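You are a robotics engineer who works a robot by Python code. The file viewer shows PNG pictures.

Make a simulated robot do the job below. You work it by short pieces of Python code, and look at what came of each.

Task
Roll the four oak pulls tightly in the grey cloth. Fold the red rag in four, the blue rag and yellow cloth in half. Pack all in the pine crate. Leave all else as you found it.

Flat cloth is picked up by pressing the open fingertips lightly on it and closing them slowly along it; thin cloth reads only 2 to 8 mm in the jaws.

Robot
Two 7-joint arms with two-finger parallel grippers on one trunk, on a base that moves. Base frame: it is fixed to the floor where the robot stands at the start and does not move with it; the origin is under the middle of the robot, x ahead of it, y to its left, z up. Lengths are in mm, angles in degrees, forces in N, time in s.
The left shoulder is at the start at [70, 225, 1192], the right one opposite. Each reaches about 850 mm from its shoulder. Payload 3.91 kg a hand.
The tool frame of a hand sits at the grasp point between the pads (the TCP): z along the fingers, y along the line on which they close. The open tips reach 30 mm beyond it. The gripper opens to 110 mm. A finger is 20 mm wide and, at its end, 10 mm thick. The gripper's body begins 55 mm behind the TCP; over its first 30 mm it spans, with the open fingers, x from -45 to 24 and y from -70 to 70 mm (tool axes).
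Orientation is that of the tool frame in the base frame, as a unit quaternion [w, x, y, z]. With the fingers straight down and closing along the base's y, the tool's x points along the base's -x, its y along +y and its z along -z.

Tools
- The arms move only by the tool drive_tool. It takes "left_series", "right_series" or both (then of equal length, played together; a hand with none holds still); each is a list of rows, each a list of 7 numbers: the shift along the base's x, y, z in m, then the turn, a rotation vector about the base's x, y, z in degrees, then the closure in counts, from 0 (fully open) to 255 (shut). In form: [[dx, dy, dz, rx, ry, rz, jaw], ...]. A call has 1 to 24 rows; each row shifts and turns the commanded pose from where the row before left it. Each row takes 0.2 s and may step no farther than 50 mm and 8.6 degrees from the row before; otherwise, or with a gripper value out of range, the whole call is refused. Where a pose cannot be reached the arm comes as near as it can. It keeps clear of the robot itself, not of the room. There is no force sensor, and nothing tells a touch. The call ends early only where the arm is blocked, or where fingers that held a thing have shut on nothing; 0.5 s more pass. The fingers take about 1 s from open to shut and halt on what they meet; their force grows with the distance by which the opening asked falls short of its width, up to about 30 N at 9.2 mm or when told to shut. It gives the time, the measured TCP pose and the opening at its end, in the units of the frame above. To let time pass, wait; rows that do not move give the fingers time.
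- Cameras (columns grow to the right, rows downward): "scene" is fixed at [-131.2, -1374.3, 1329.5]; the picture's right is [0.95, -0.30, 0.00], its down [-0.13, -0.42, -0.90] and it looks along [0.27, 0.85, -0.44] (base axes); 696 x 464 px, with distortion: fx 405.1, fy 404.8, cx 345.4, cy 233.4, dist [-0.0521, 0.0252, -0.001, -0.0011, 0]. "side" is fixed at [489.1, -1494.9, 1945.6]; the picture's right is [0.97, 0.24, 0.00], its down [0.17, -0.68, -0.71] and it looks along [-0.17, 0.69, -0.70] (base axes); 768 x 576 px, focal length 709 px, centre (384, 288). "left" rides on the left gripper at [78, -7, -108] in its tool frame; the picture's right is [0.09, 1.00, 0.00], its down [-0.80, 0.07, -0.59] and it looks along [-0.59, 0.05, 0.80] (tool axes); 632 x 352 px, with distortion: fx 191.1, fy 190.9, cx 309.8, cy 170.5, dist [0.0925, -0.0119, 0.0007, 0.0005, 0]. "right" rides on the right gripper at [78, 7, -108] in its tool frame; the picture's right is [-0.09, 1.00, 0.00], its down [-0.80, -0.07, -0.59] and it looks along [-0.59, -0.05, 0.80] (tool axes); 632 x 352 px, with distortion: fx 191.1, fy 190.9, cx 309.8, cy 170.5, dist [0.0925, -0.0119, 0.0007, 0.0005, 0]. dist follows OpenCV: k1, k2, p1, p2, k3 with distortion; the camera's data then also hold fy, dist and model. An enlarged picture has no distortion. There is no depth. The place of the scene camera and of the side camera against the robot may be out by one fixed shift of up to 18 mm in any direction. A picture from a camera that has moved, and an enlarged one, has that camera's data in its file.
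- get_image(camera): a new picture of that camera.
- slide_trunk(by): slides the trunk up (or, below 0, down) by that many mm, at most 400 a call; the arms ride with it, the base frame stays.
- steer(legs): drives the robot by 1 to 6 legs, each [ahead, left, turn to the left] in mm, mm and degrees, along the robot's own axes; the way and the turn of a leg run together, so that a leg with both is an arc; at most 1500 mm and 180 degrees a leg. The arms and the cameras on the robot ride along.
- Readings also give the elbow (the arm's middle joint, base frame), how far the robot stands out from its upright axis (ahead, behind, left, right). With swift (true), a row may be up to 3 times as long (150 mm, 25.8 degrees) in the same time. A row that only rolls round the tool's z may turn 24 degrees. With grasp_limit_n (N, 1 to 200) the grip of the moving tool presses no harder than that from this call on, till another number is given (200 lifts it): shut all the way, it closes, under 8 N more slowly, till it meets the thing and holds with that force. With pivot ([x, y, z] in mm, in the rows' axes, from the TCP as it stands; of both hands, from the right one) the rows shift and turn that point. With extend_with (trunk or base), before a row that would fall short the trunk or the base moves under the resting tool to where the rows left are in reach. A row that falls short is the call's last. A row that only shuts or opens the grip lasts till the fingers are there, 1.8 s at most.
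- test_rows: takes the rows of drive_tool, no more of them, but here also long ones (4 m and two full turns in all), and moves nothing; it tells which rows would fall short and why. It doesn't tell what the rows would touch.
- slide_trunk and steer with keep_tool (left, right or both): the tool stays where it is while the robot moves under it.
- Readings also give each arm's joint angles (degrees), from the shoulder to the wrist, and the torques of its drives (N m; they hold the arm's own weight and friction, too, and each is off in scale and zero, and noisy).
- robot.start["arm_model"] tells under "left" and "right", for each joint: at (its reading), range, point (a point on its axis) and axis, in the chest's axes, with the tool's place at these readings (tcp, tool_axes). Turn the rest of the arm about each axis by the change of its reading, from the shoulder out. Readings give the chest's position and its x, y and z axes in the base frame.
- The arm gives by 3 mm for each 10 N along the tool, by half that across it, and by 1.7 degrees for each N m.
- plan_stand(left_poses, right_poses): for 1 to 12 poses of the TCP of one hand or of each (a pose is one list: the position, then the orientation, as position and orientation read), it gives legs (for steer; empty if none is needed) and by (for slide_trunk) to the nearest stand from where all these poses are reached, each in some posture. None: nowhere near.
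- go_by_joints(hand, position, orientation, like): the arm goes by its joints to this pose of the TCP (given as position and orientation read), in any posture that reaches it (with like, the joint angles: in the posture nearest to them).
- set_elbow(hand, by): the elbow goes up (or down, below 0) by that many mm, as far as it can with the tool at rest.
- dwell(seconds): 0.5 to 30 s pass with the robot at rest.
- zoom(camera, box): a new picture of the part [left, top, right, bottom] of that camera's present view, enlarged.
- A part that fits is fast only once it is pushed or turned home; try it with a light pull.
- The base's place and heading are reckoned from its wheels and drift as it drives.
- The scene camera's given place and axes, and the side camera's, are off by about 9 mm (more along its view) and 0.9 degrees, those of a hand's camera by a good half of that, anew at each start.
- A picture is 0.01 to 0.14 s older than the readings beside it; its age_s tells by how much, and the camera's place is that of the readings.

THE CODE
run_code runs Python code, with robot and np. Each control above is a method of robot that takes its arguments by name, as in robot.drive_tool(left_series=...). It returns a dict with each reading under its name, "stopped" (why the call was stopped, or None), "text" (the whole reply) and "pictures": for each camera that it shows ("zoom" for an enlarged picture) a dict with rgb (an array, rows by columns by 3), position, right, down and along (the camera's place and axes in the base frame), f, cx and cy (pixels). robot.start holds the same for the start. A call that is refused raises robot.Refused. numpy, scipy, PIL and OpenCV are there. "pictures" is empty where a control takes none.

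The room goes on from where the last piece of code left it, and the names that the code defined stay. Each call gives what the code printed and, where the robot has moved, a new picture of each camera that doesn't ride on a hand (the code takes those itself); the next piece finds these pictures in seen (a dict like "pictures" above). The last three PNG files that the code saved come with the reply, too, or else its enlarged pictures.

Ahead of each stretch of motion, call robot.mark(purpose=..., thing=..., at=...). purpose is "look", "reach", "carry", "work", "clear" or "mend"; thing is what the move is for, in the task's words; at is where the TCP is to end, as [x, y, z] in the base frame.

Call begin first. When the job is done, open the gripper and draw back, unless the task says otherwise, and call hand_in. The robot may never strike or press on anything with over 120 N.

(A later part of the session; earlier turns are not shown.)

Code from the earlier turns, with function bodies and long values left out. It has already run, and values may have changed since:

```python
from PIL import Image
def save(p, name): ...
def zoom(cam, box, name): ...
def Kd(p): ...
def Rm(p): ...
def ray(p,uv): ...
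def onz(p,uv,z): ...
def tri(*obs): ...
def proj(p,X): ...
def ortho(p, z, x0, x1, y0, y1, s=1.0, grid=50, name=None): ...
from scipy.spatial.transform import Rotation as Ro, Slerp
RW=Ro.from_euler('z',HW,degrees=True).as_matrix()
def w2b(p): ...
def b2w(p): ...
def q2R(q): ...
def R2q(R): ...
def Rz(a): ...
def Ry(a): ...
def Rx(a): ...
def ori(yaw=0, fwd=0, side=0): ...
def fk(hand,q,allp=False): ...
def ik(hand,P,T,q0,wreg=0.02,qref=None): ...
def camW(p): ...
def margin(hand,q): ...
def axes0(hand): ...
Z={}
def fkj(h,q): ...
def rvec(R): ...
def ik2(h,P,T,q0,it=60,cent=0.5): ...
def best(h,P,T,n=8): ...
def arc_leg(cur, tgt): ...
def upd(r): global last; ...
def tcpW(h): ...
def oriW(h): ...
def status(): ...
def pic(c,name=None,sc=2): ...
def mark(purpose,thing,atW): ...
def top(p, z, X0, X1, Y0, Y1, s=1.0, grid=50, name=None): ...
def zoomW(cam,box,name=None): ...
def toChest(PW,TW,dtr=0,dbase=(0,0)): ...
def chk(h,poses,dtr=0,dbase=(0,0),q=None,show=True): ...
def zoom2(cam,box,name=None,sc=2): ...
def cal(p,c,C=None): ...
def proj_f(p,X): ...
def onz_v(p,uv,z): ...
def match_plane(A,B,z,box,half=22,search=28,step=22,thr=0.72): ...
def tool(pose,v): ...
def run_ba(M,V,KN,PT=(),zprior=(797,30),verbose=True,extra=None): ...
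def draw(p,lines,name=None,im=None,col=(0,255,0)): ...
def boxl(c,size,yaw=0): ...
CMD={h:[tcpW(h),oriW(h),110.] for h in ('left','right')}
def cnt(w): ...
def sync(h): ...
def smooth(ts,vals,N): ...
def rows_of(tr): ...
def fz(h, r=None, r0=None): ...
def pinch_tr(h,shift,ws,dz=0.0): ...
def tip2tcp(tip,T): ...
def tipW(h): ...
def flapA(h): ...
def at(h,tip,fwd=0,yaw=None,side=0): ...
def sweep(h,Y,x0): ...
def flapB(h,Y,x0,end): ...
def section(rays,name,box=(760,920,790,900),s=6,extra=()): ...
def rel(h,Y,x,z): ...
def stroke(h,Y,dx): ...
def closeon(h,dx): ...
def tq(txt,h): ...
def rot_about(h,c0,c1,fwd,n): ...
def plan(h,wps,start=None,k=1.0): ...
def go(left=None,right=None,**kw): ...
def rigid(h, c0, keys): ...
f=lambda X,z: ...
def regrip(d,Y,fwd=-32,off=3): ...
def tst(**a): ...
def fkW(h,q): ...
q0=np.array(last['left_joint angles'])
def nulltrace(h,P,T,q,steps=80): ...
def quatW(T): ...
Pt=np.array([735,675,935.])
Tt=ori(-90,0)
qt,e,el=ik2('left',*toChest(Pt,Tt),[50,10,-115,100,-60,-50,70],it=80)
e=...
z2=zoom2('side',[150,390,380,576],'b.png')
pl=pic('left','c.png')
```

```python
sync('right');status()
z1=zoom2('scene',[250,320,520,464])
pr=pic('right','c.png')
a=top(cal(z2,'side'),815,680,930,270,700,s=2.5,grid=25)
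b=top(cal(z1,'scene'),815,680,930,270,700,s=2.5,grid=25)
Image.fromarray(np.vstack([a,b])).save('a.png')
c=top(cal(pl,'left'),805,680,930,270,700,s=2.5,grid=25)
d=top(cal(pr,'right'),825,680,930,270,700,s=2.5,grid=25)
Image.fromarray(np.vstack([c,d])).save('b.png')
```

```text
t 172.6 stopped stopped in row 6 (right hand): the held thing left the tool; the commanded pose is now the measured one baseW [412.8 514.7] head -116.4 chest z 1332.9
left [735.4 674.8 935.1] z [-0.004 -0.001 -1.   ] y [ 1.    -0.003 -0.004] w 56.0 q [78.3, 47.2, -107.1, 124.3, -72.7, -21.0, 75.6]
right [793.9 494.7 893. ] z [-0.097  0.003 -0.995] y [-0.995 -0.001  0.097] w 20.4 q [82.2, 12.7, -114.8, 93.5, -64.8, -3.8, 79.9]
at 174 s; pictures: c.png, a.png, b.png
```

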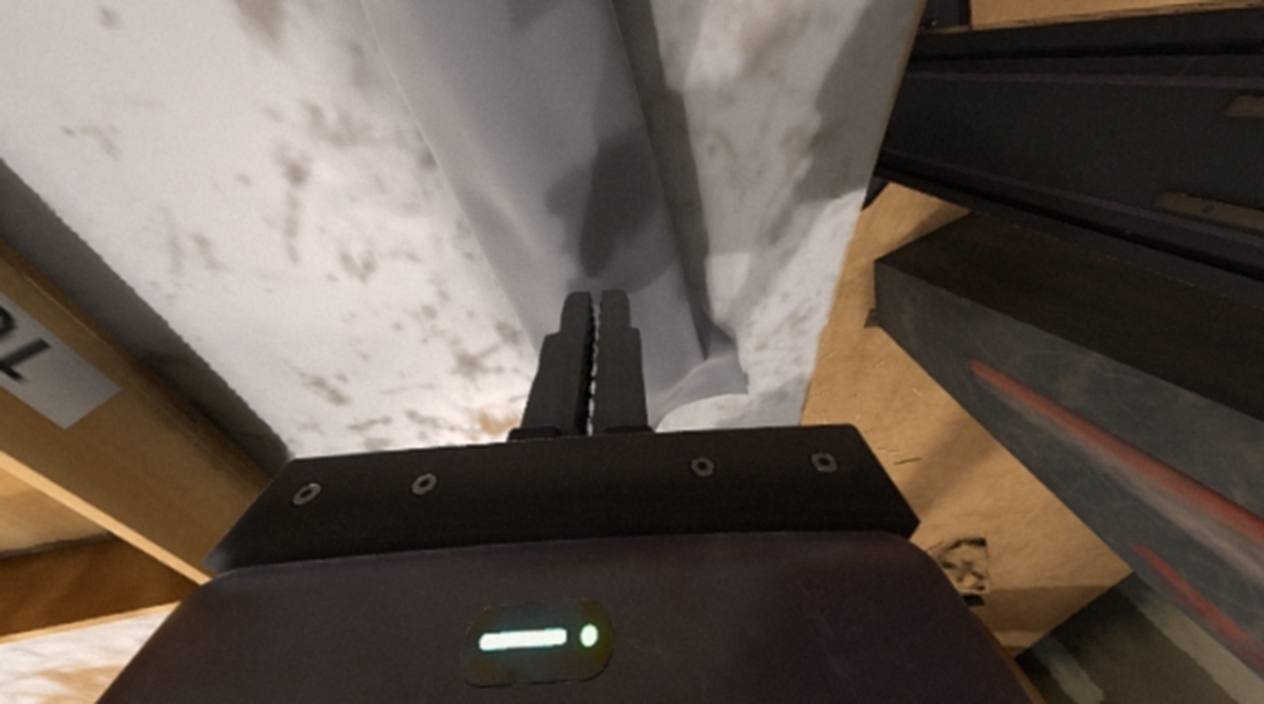

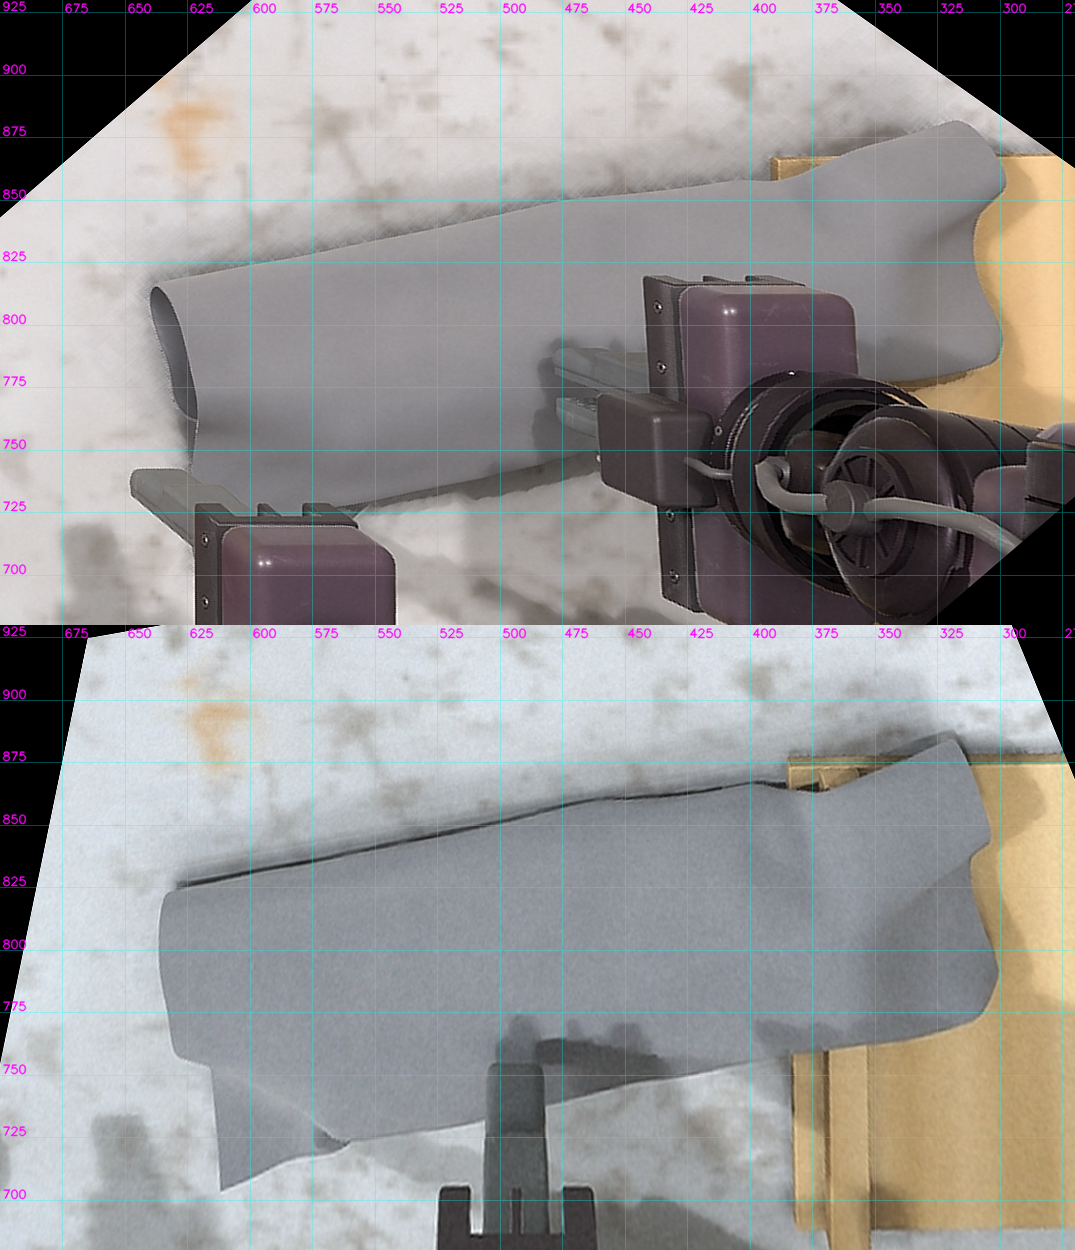

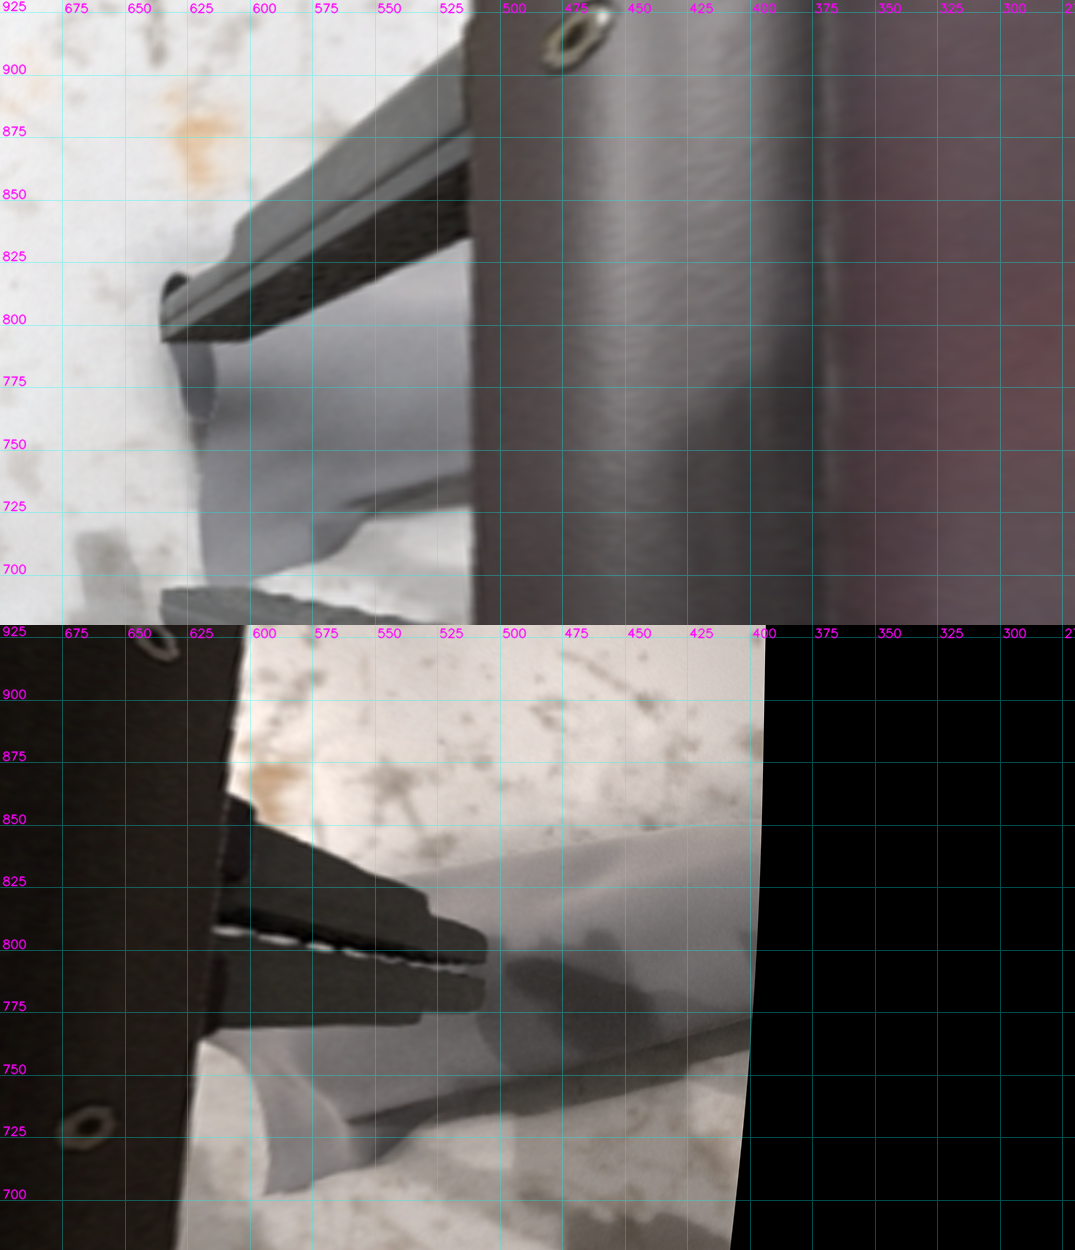

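```python
zs=zoom2('scene',[430,335,510,400],'a.png')
zl=zoom2('left',[260,125,390,200],'b.png')
zr=zoom2('right',[300,130,420,215],'c.png')
print(zs['rgb'].shape,zl['rgb'].shape,zr['rgb'].shape)
```

```text
(920, 1392, 3) (702, 1264, 3) (702, 1264, 3)
at 174 s; pictures: a.png, b.png, c.png
```

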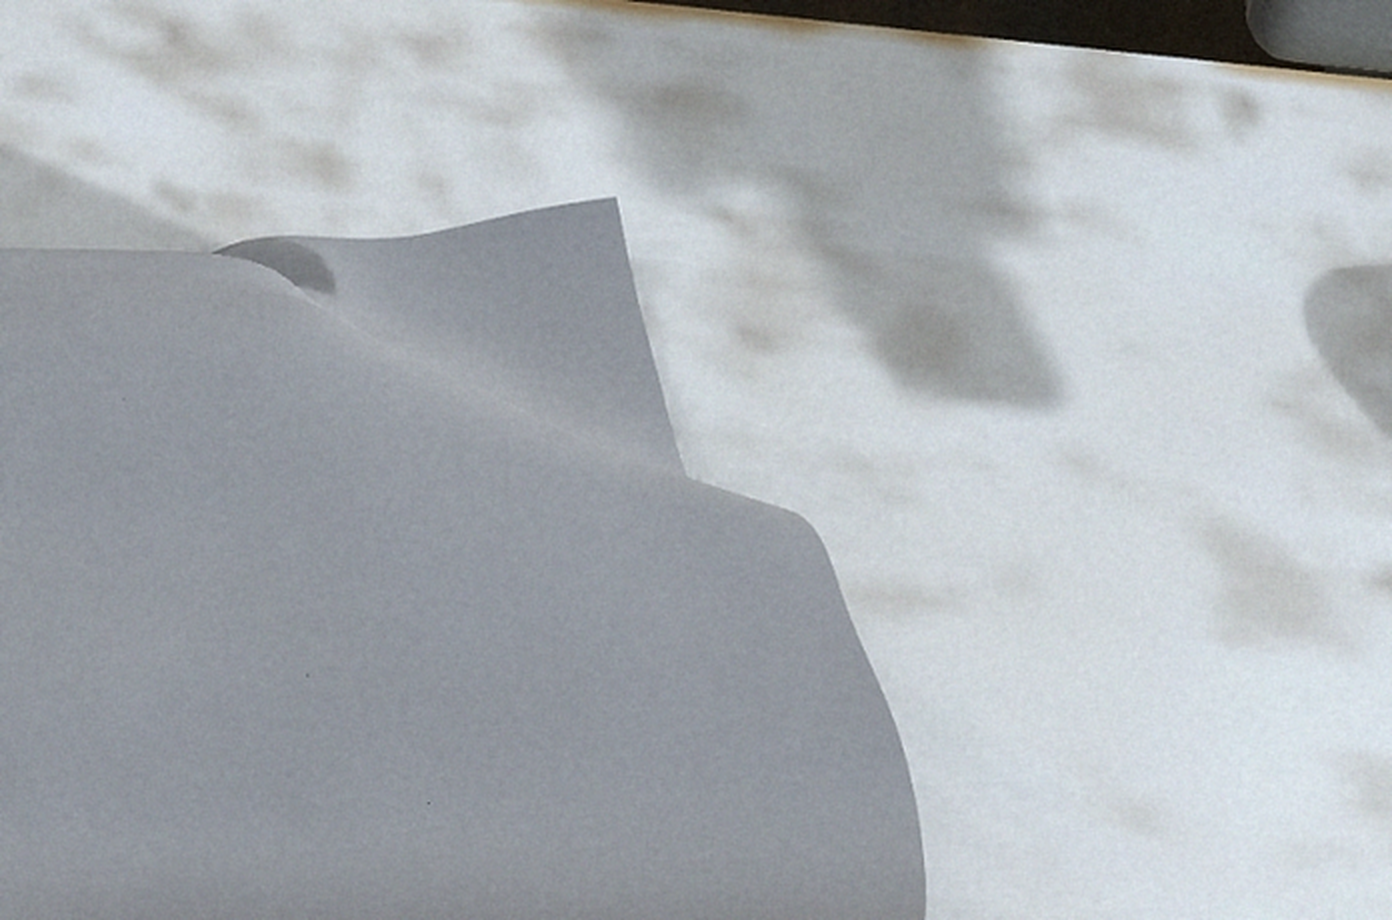

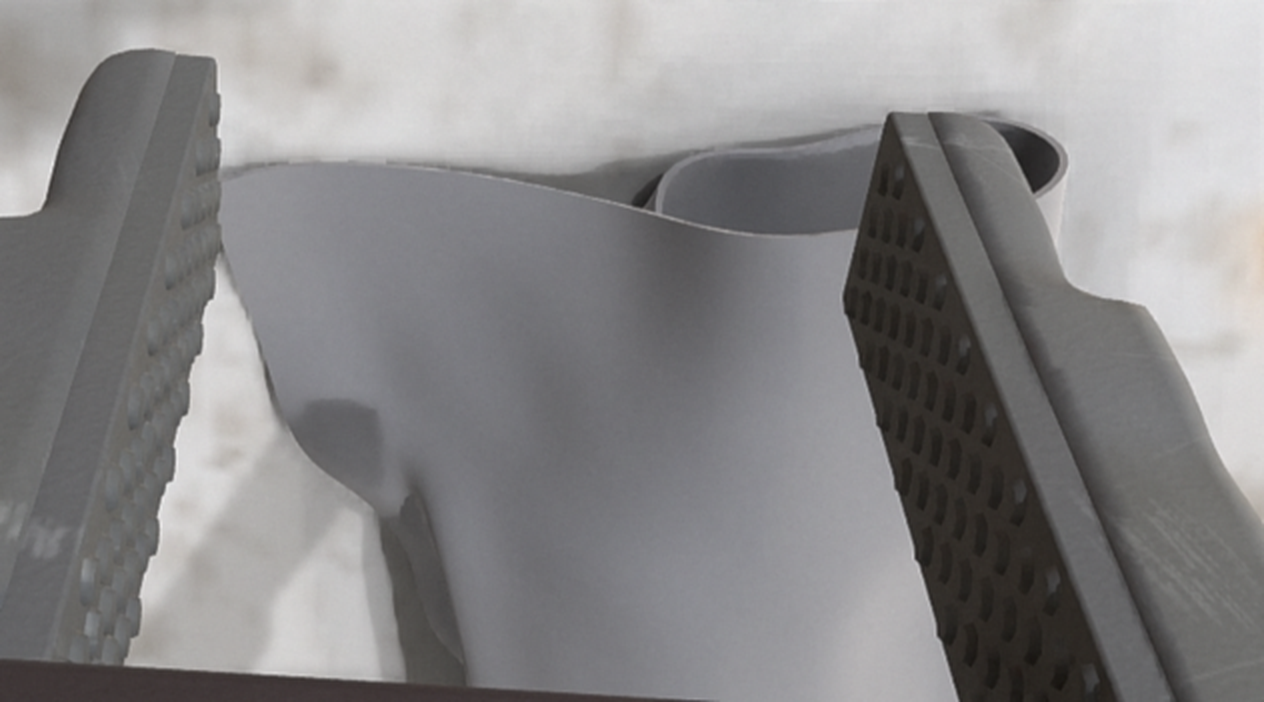

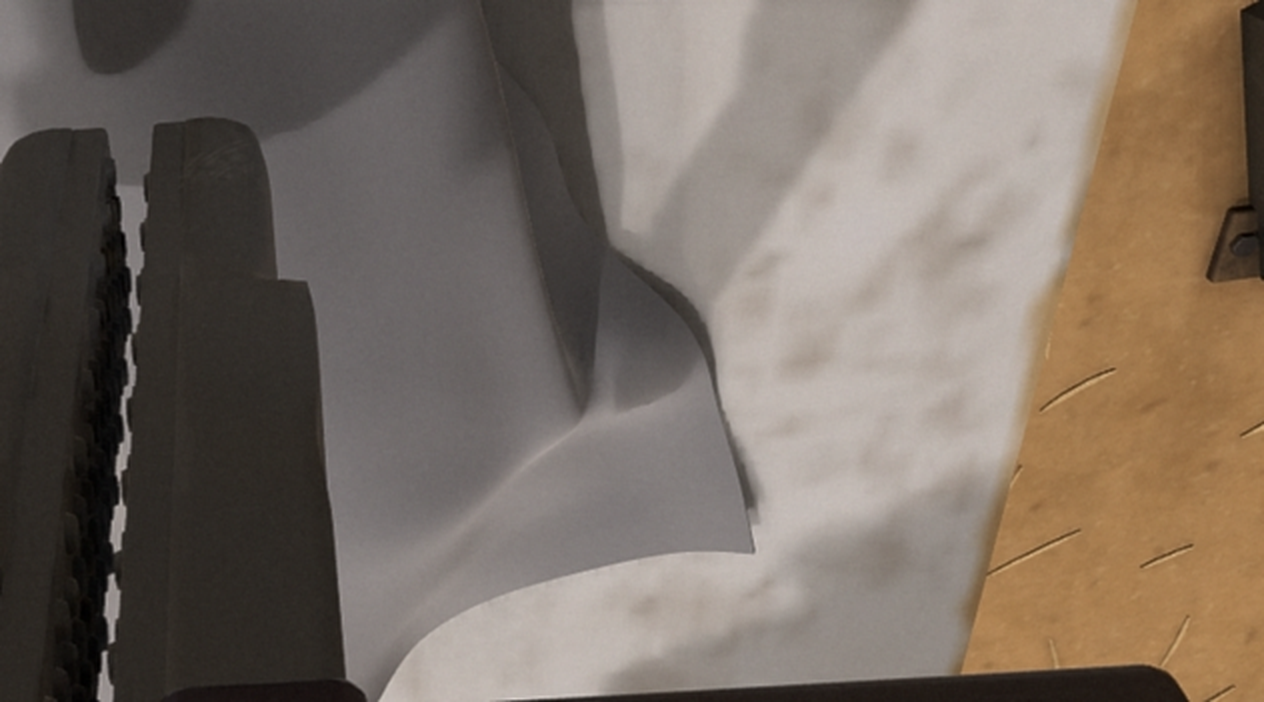

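```python
S,L,R_=cal(zs,'scene'),cal(zl,'left'),cal(zr,'right')
print(tri((S,(616,198)),(R_,(753,553))))
for uv in [(616,198),(520,213),(410,237),(300,238),(650,330)]: print('S',np.round(onz(S,uv,803),1))
for uv in [(753,553),(730,440),(705,340),(612,250)]: print('R',np.round(onz(R_,uv,803),1))
for uv in [(225,255),(260,350),(300,440),(380,510),(300,163),(500,177)]: print('L',np.round(onz(L,uv,803),1))
print(tri((L,(410,470)),(R_,(583,415))))
```

```text
(array([692.6532897 , 614.62534587, 806.08169253]), [0.711861505277841, 0.7118615052781756])
S [690.  614.9 803. ]
S [695.2 602.1 803. ]
S [702.4 587.4 803. ]
S [705.1 573.1 803. ]
S [714.7 617.  803. ]
R [690.5 618.7 803. ]
R [697.7 591.  803. ]
R [704.2 568.9 803. ]
R [720.7 549.2 803. ]
L [696.3 600.8 803. ]
L [702.  583.1 803. ]
L [708.9 565.2 803. ]
L [723.2 551.  803. ]
L [707.6 618.1 803. ]
L [738.  618.4 803. ]
(array([727.71681862, 570.50566292, 815.68577195]), [0.04453694251555078, 0.04453694251540368])
at 174 s; pictures: none, as the robot has not moved
```

```python
yl=-76;n=np.array([np.cos(np.radians(14)),np.sin(np.radians(14)),0])
P=np.array([696.5,600,0])+16.5*n
mark('mend','grey cloth',[P[0],P[1],830])
go(left=[(4,[P[0]+2,P[1]+6,868],ori(yl,0),24),(3,[P[0],P[1],829.5],None,24)],right=[(6,[778,352,915],ori(90,0),28)],grasp_limit_n=200)
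go(left=pinch_tr('left',10.5*n,[18,12,6,0,0,0]))
zl=zoom2('left',[230,60,410,200],'b.png')
pr=pic('right','c.png')
zr=zoom2('right',[170,20,450,200],'a.png')
```

```text
left t 176.1 [712.5 602.5 831.7] off [-0.  -1.5  2.2] rot [ 0.  -0.1 -0.1] w 24.0 q [64, 29, -111, 107, -63, -31, 89] tq [11.43, 0.77, 6.6, 3.09, 0.04, -0.08, 0.08]
right t 176.1 [780.3 351.6 914.1] off [ 2.3 -0.4 -0.9] rot [-0.2  0.1 -0. ] w 28.0 q [89, 40, -121, 114, -61, -13, 70] tq [18.52, 0.19, 6.41, 2.38, -0.04, 0.16, -0.09]
left t 177.3 [722.3 604.5 831.8] off [-0.4 -2.   2.3] rot [-0.1  0.2  0.1] w 2.4 q [65, 30, -111, 106, -63, -30, 88] tq [12.35, 1.08, 6.5, 2.63, -0.05, -0.21, 0.1]
at 180 s; pictures: scene, side, b.png, c.png, a.png
```

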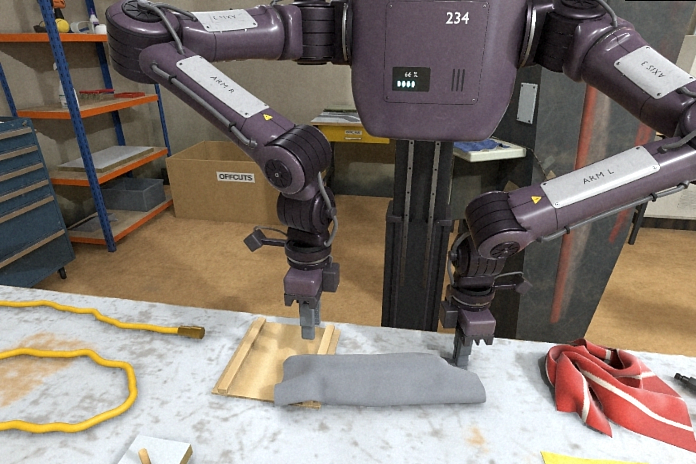

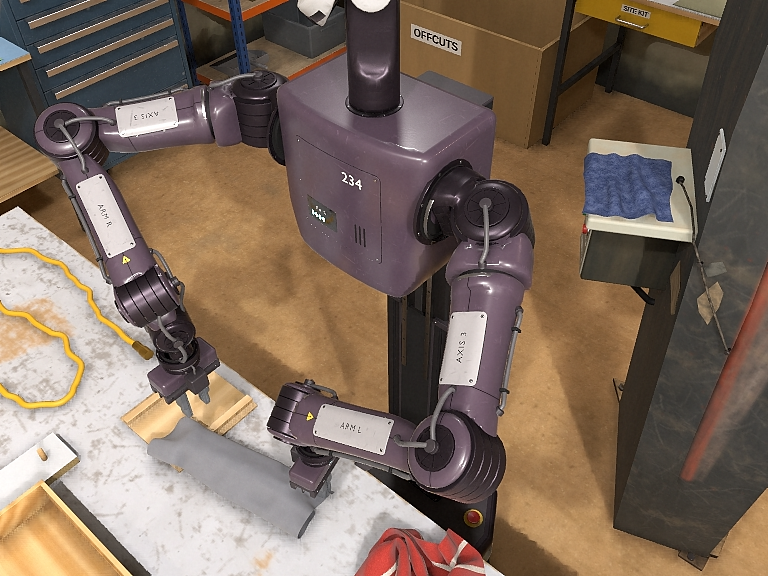

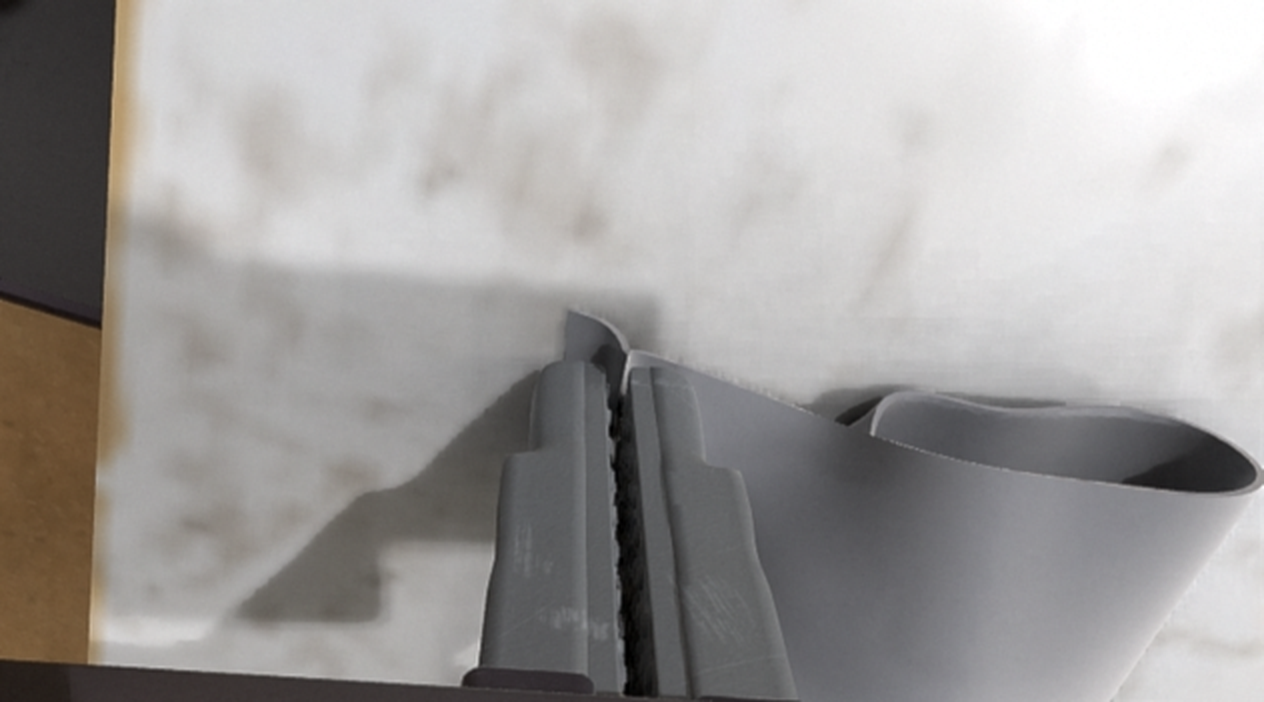

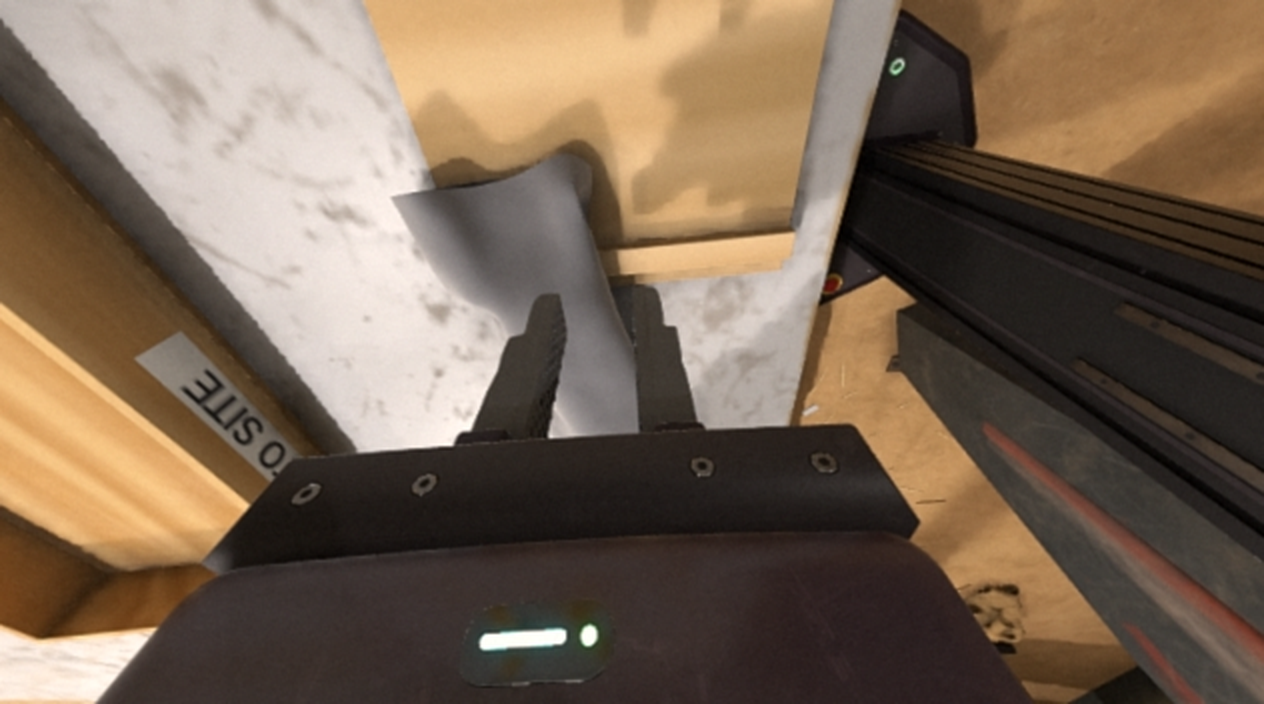

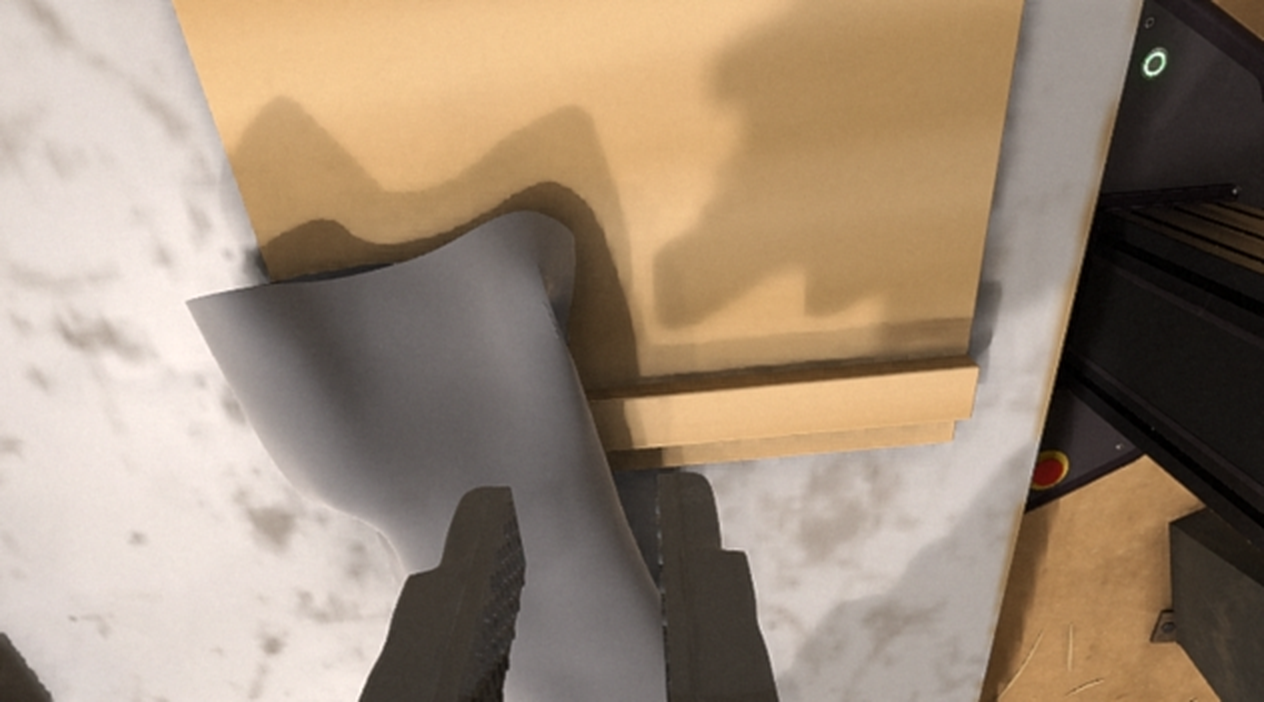

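```python
mark('mend','grey cloth',[785,616,935])
go(left=[(2,[726,606,870],None,0),(4,[785,616,935],ori(-80,0),0)])
z1=zoom2('scene',[250,300,520,464],'a.png')
z2=zoom2('side',[130,390,370,576],'b.png')
zr=zoom2('right',[170,20,450,200],'c.png')
```

```text
left t 183.4 [784.9 615.5 935.2] off [-0.1 -0.5  0.2] rot [ 0.  -0.1  0.1] w 2.4 q [82, 33, -108, 112, -72, -14, 89] tq [13.95, 0.95, 8.73, 1.47, 0.02, -0.12, 0.01]
at 183 s; pictures: scene, side, a.png, b.png, c.png
```

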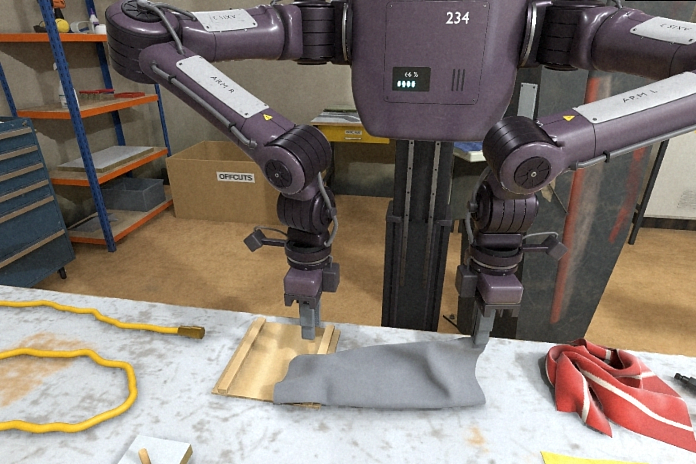

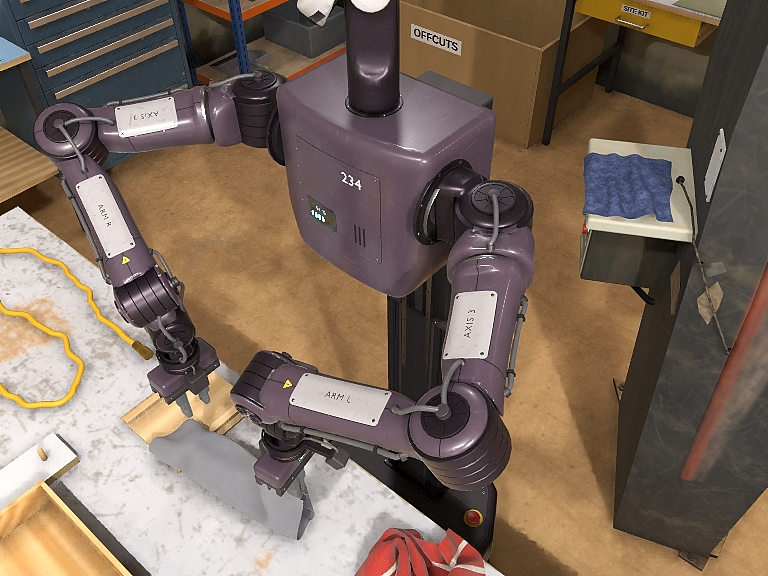

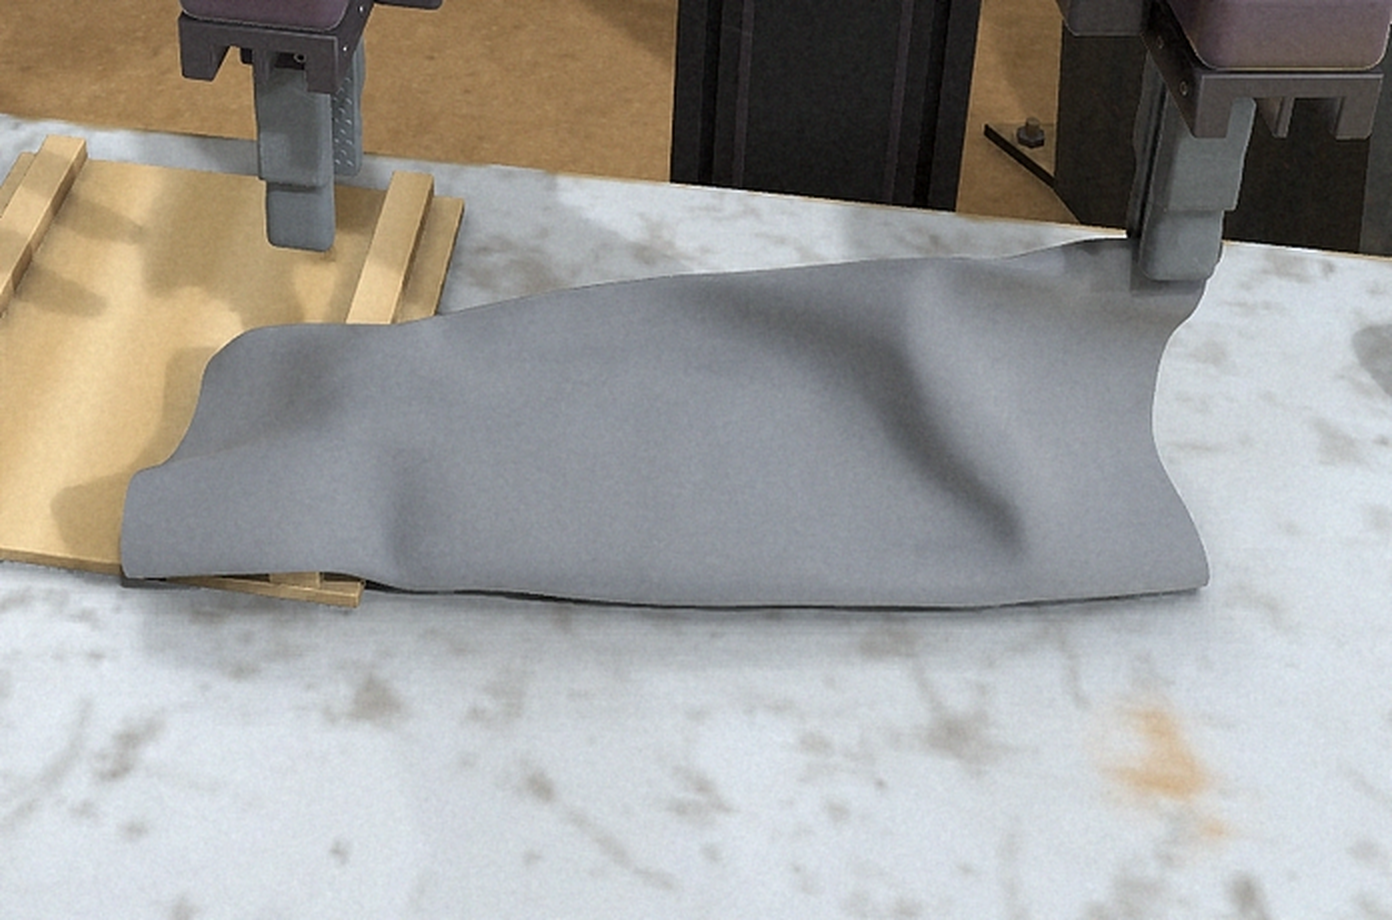

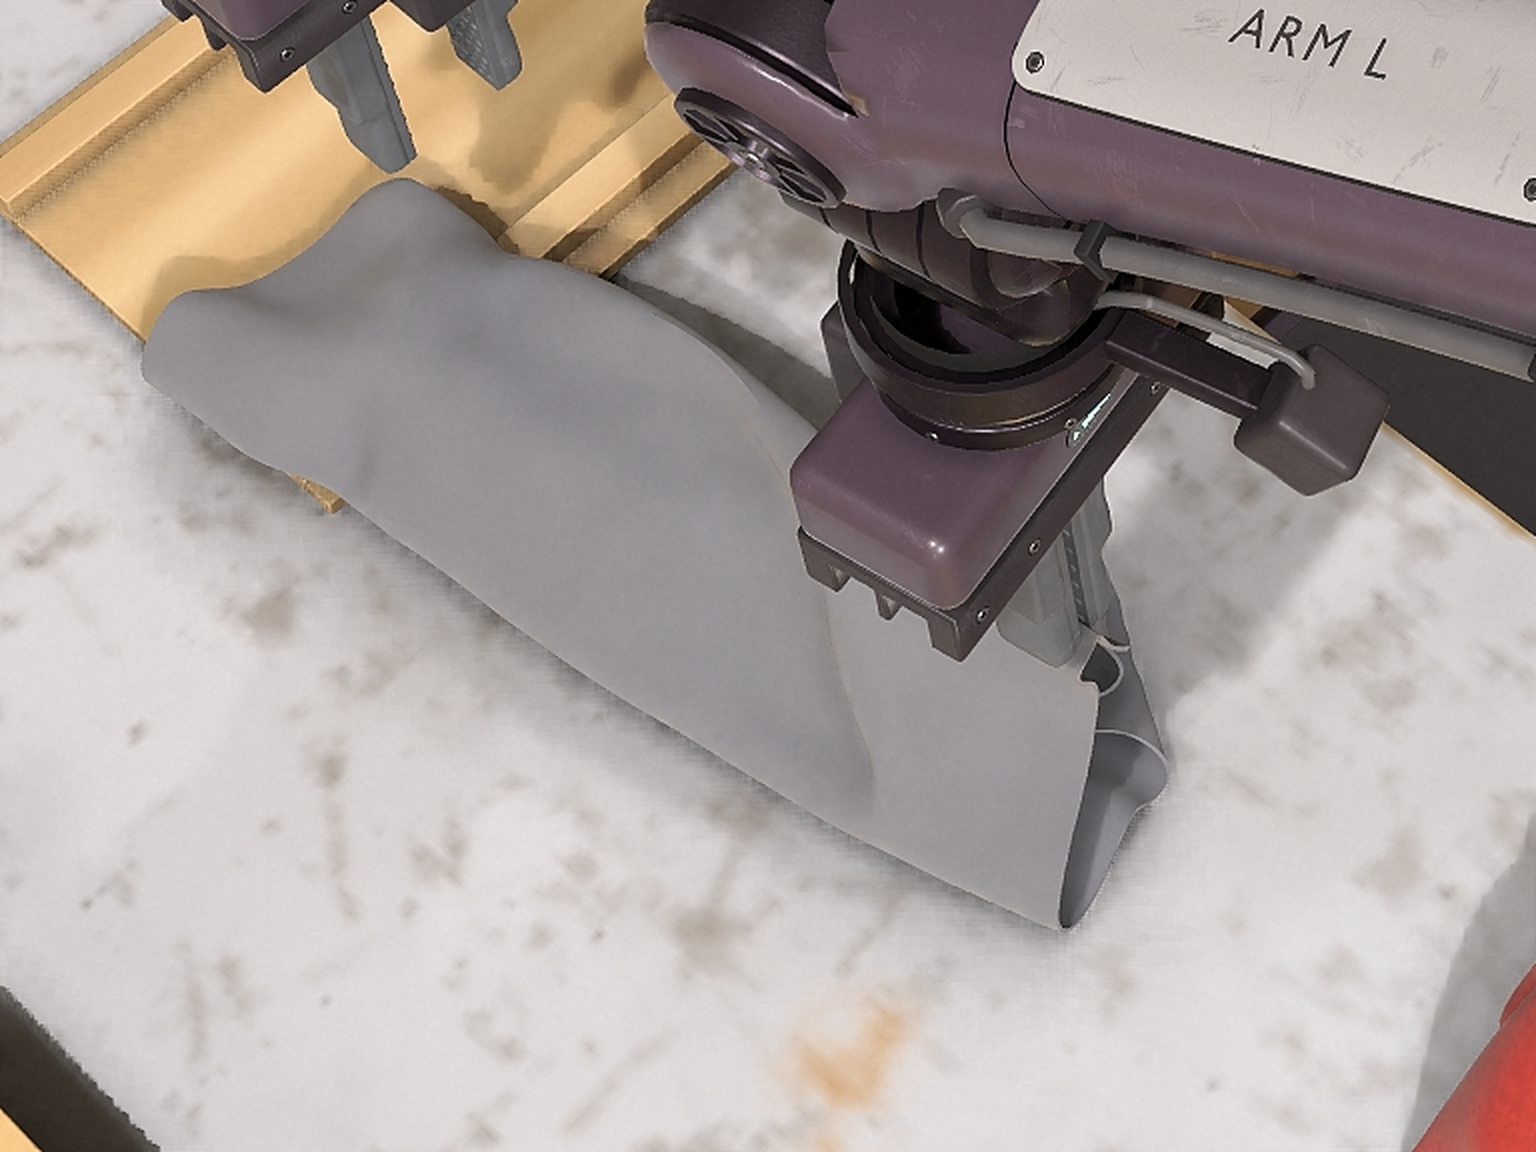

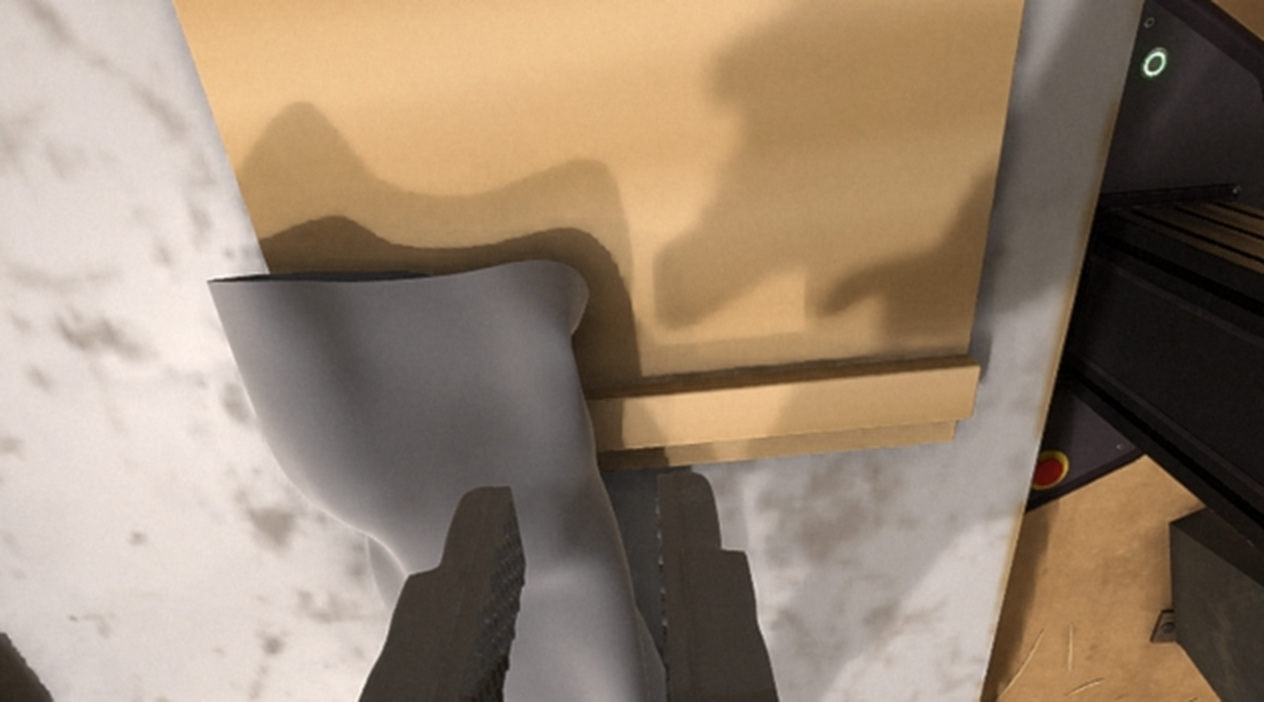

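```python
pl=pic('left','a.png')
zl=zoom2('left',[200,70,420,200],'b.png')
zr=zoom2('right',[240,70,380,215],'c.png')
```

```text
at 183 s; pictures: a.png, b.png, c.png
```

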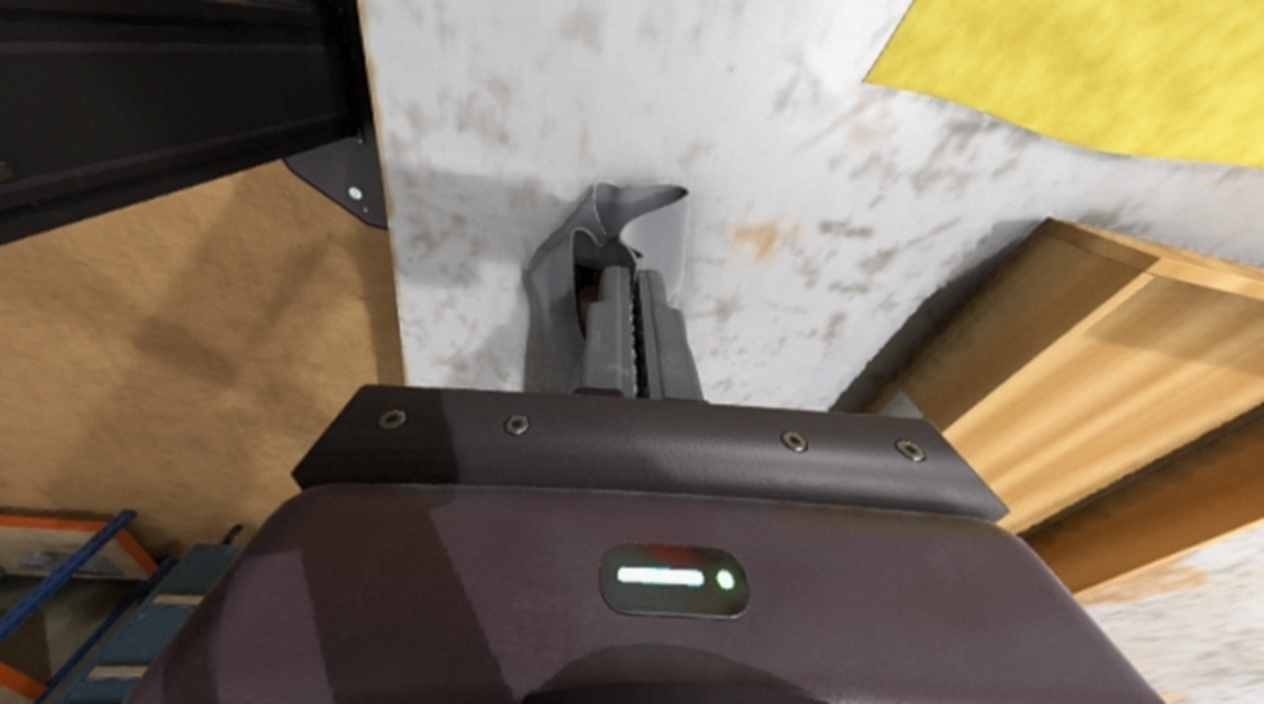

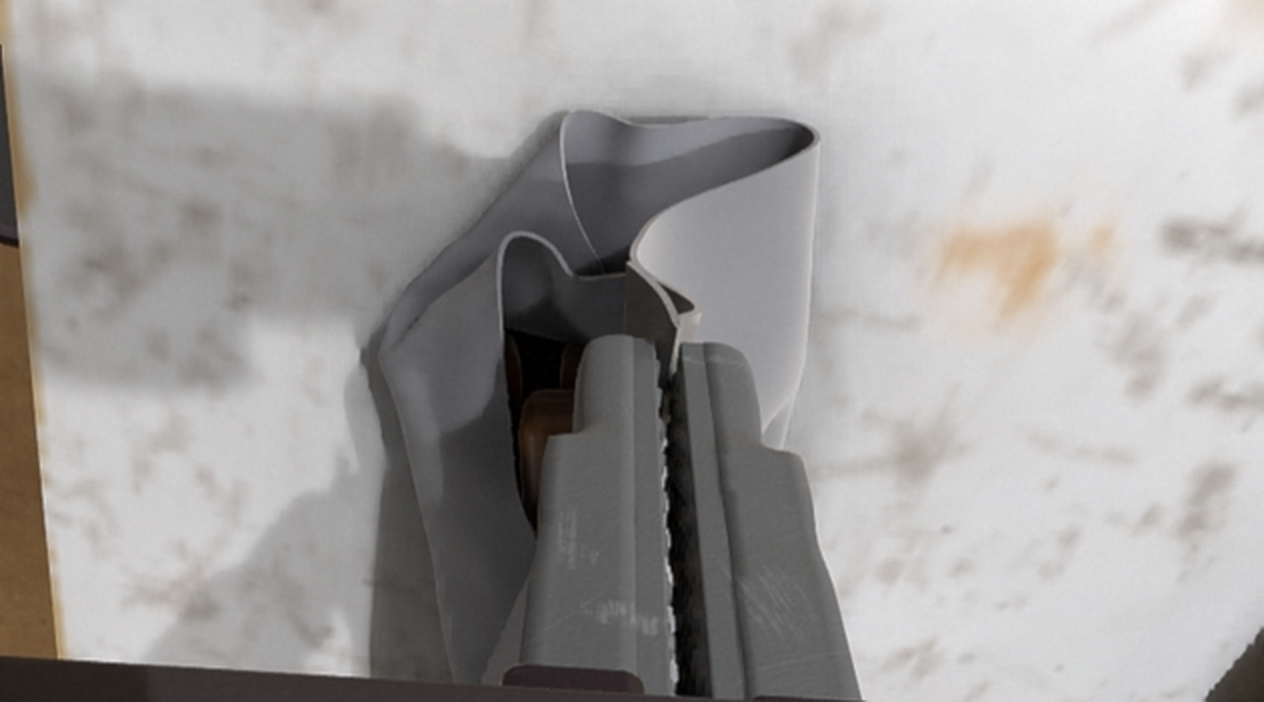

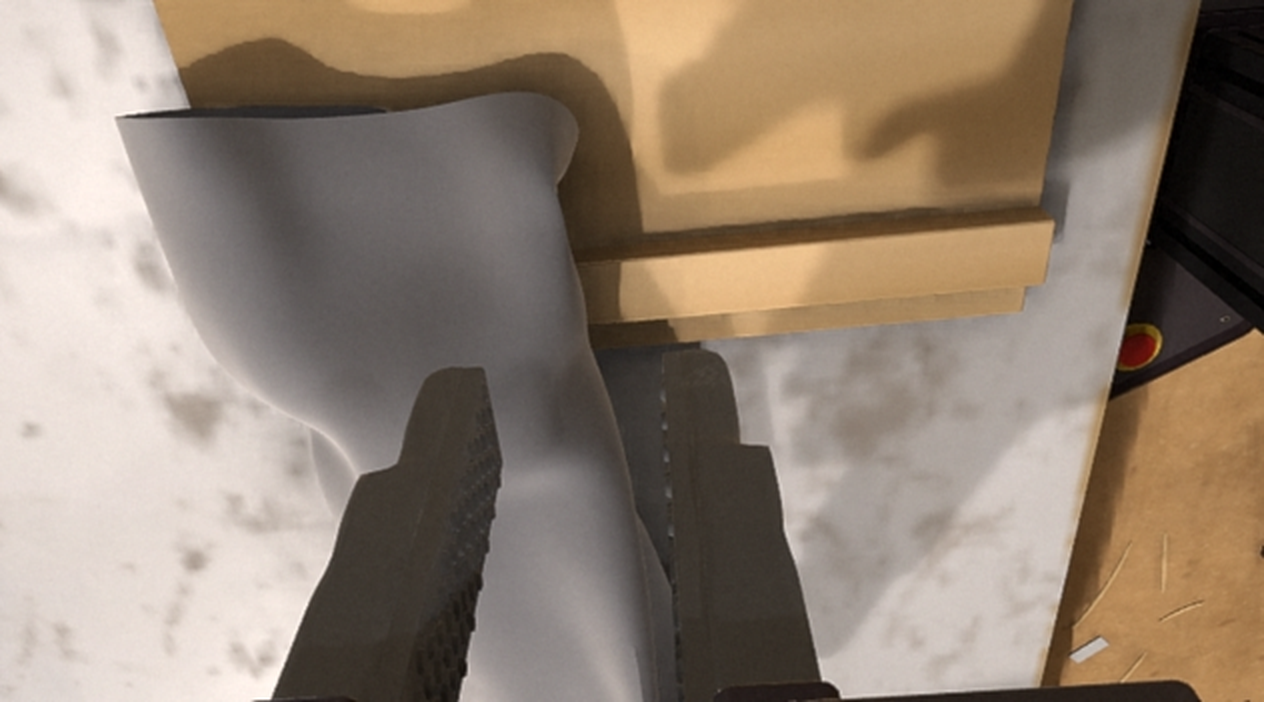

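```python
mark('mend','grey cloth',[925,660,885])
go(left=[(3,[850,634,935],ori(-83,0),0),(4,[925,660,885],ori(-86,0),0)])
z1=zoom2('scene',[250,300,520,464],'a.png')
z2=zoom2('side',[130,390,370,576],'b.png')
zr=zoom2('right',[170,20,450,200],'c.png')
```

```text
left t 185.2 [925.  659.4 884.7] off [ 0.  -0.6 -0.3] rot [ 0.3 -0.1  0.1] w 2.4 q [81, 26, -111, 78, -63, -4, 57] tq [17.71, 0.01, 8.82, -0.18, 0.05, -0.22, 0.02]
at 185 s; pictures: scene, side, a.png, b.png, c.png
```

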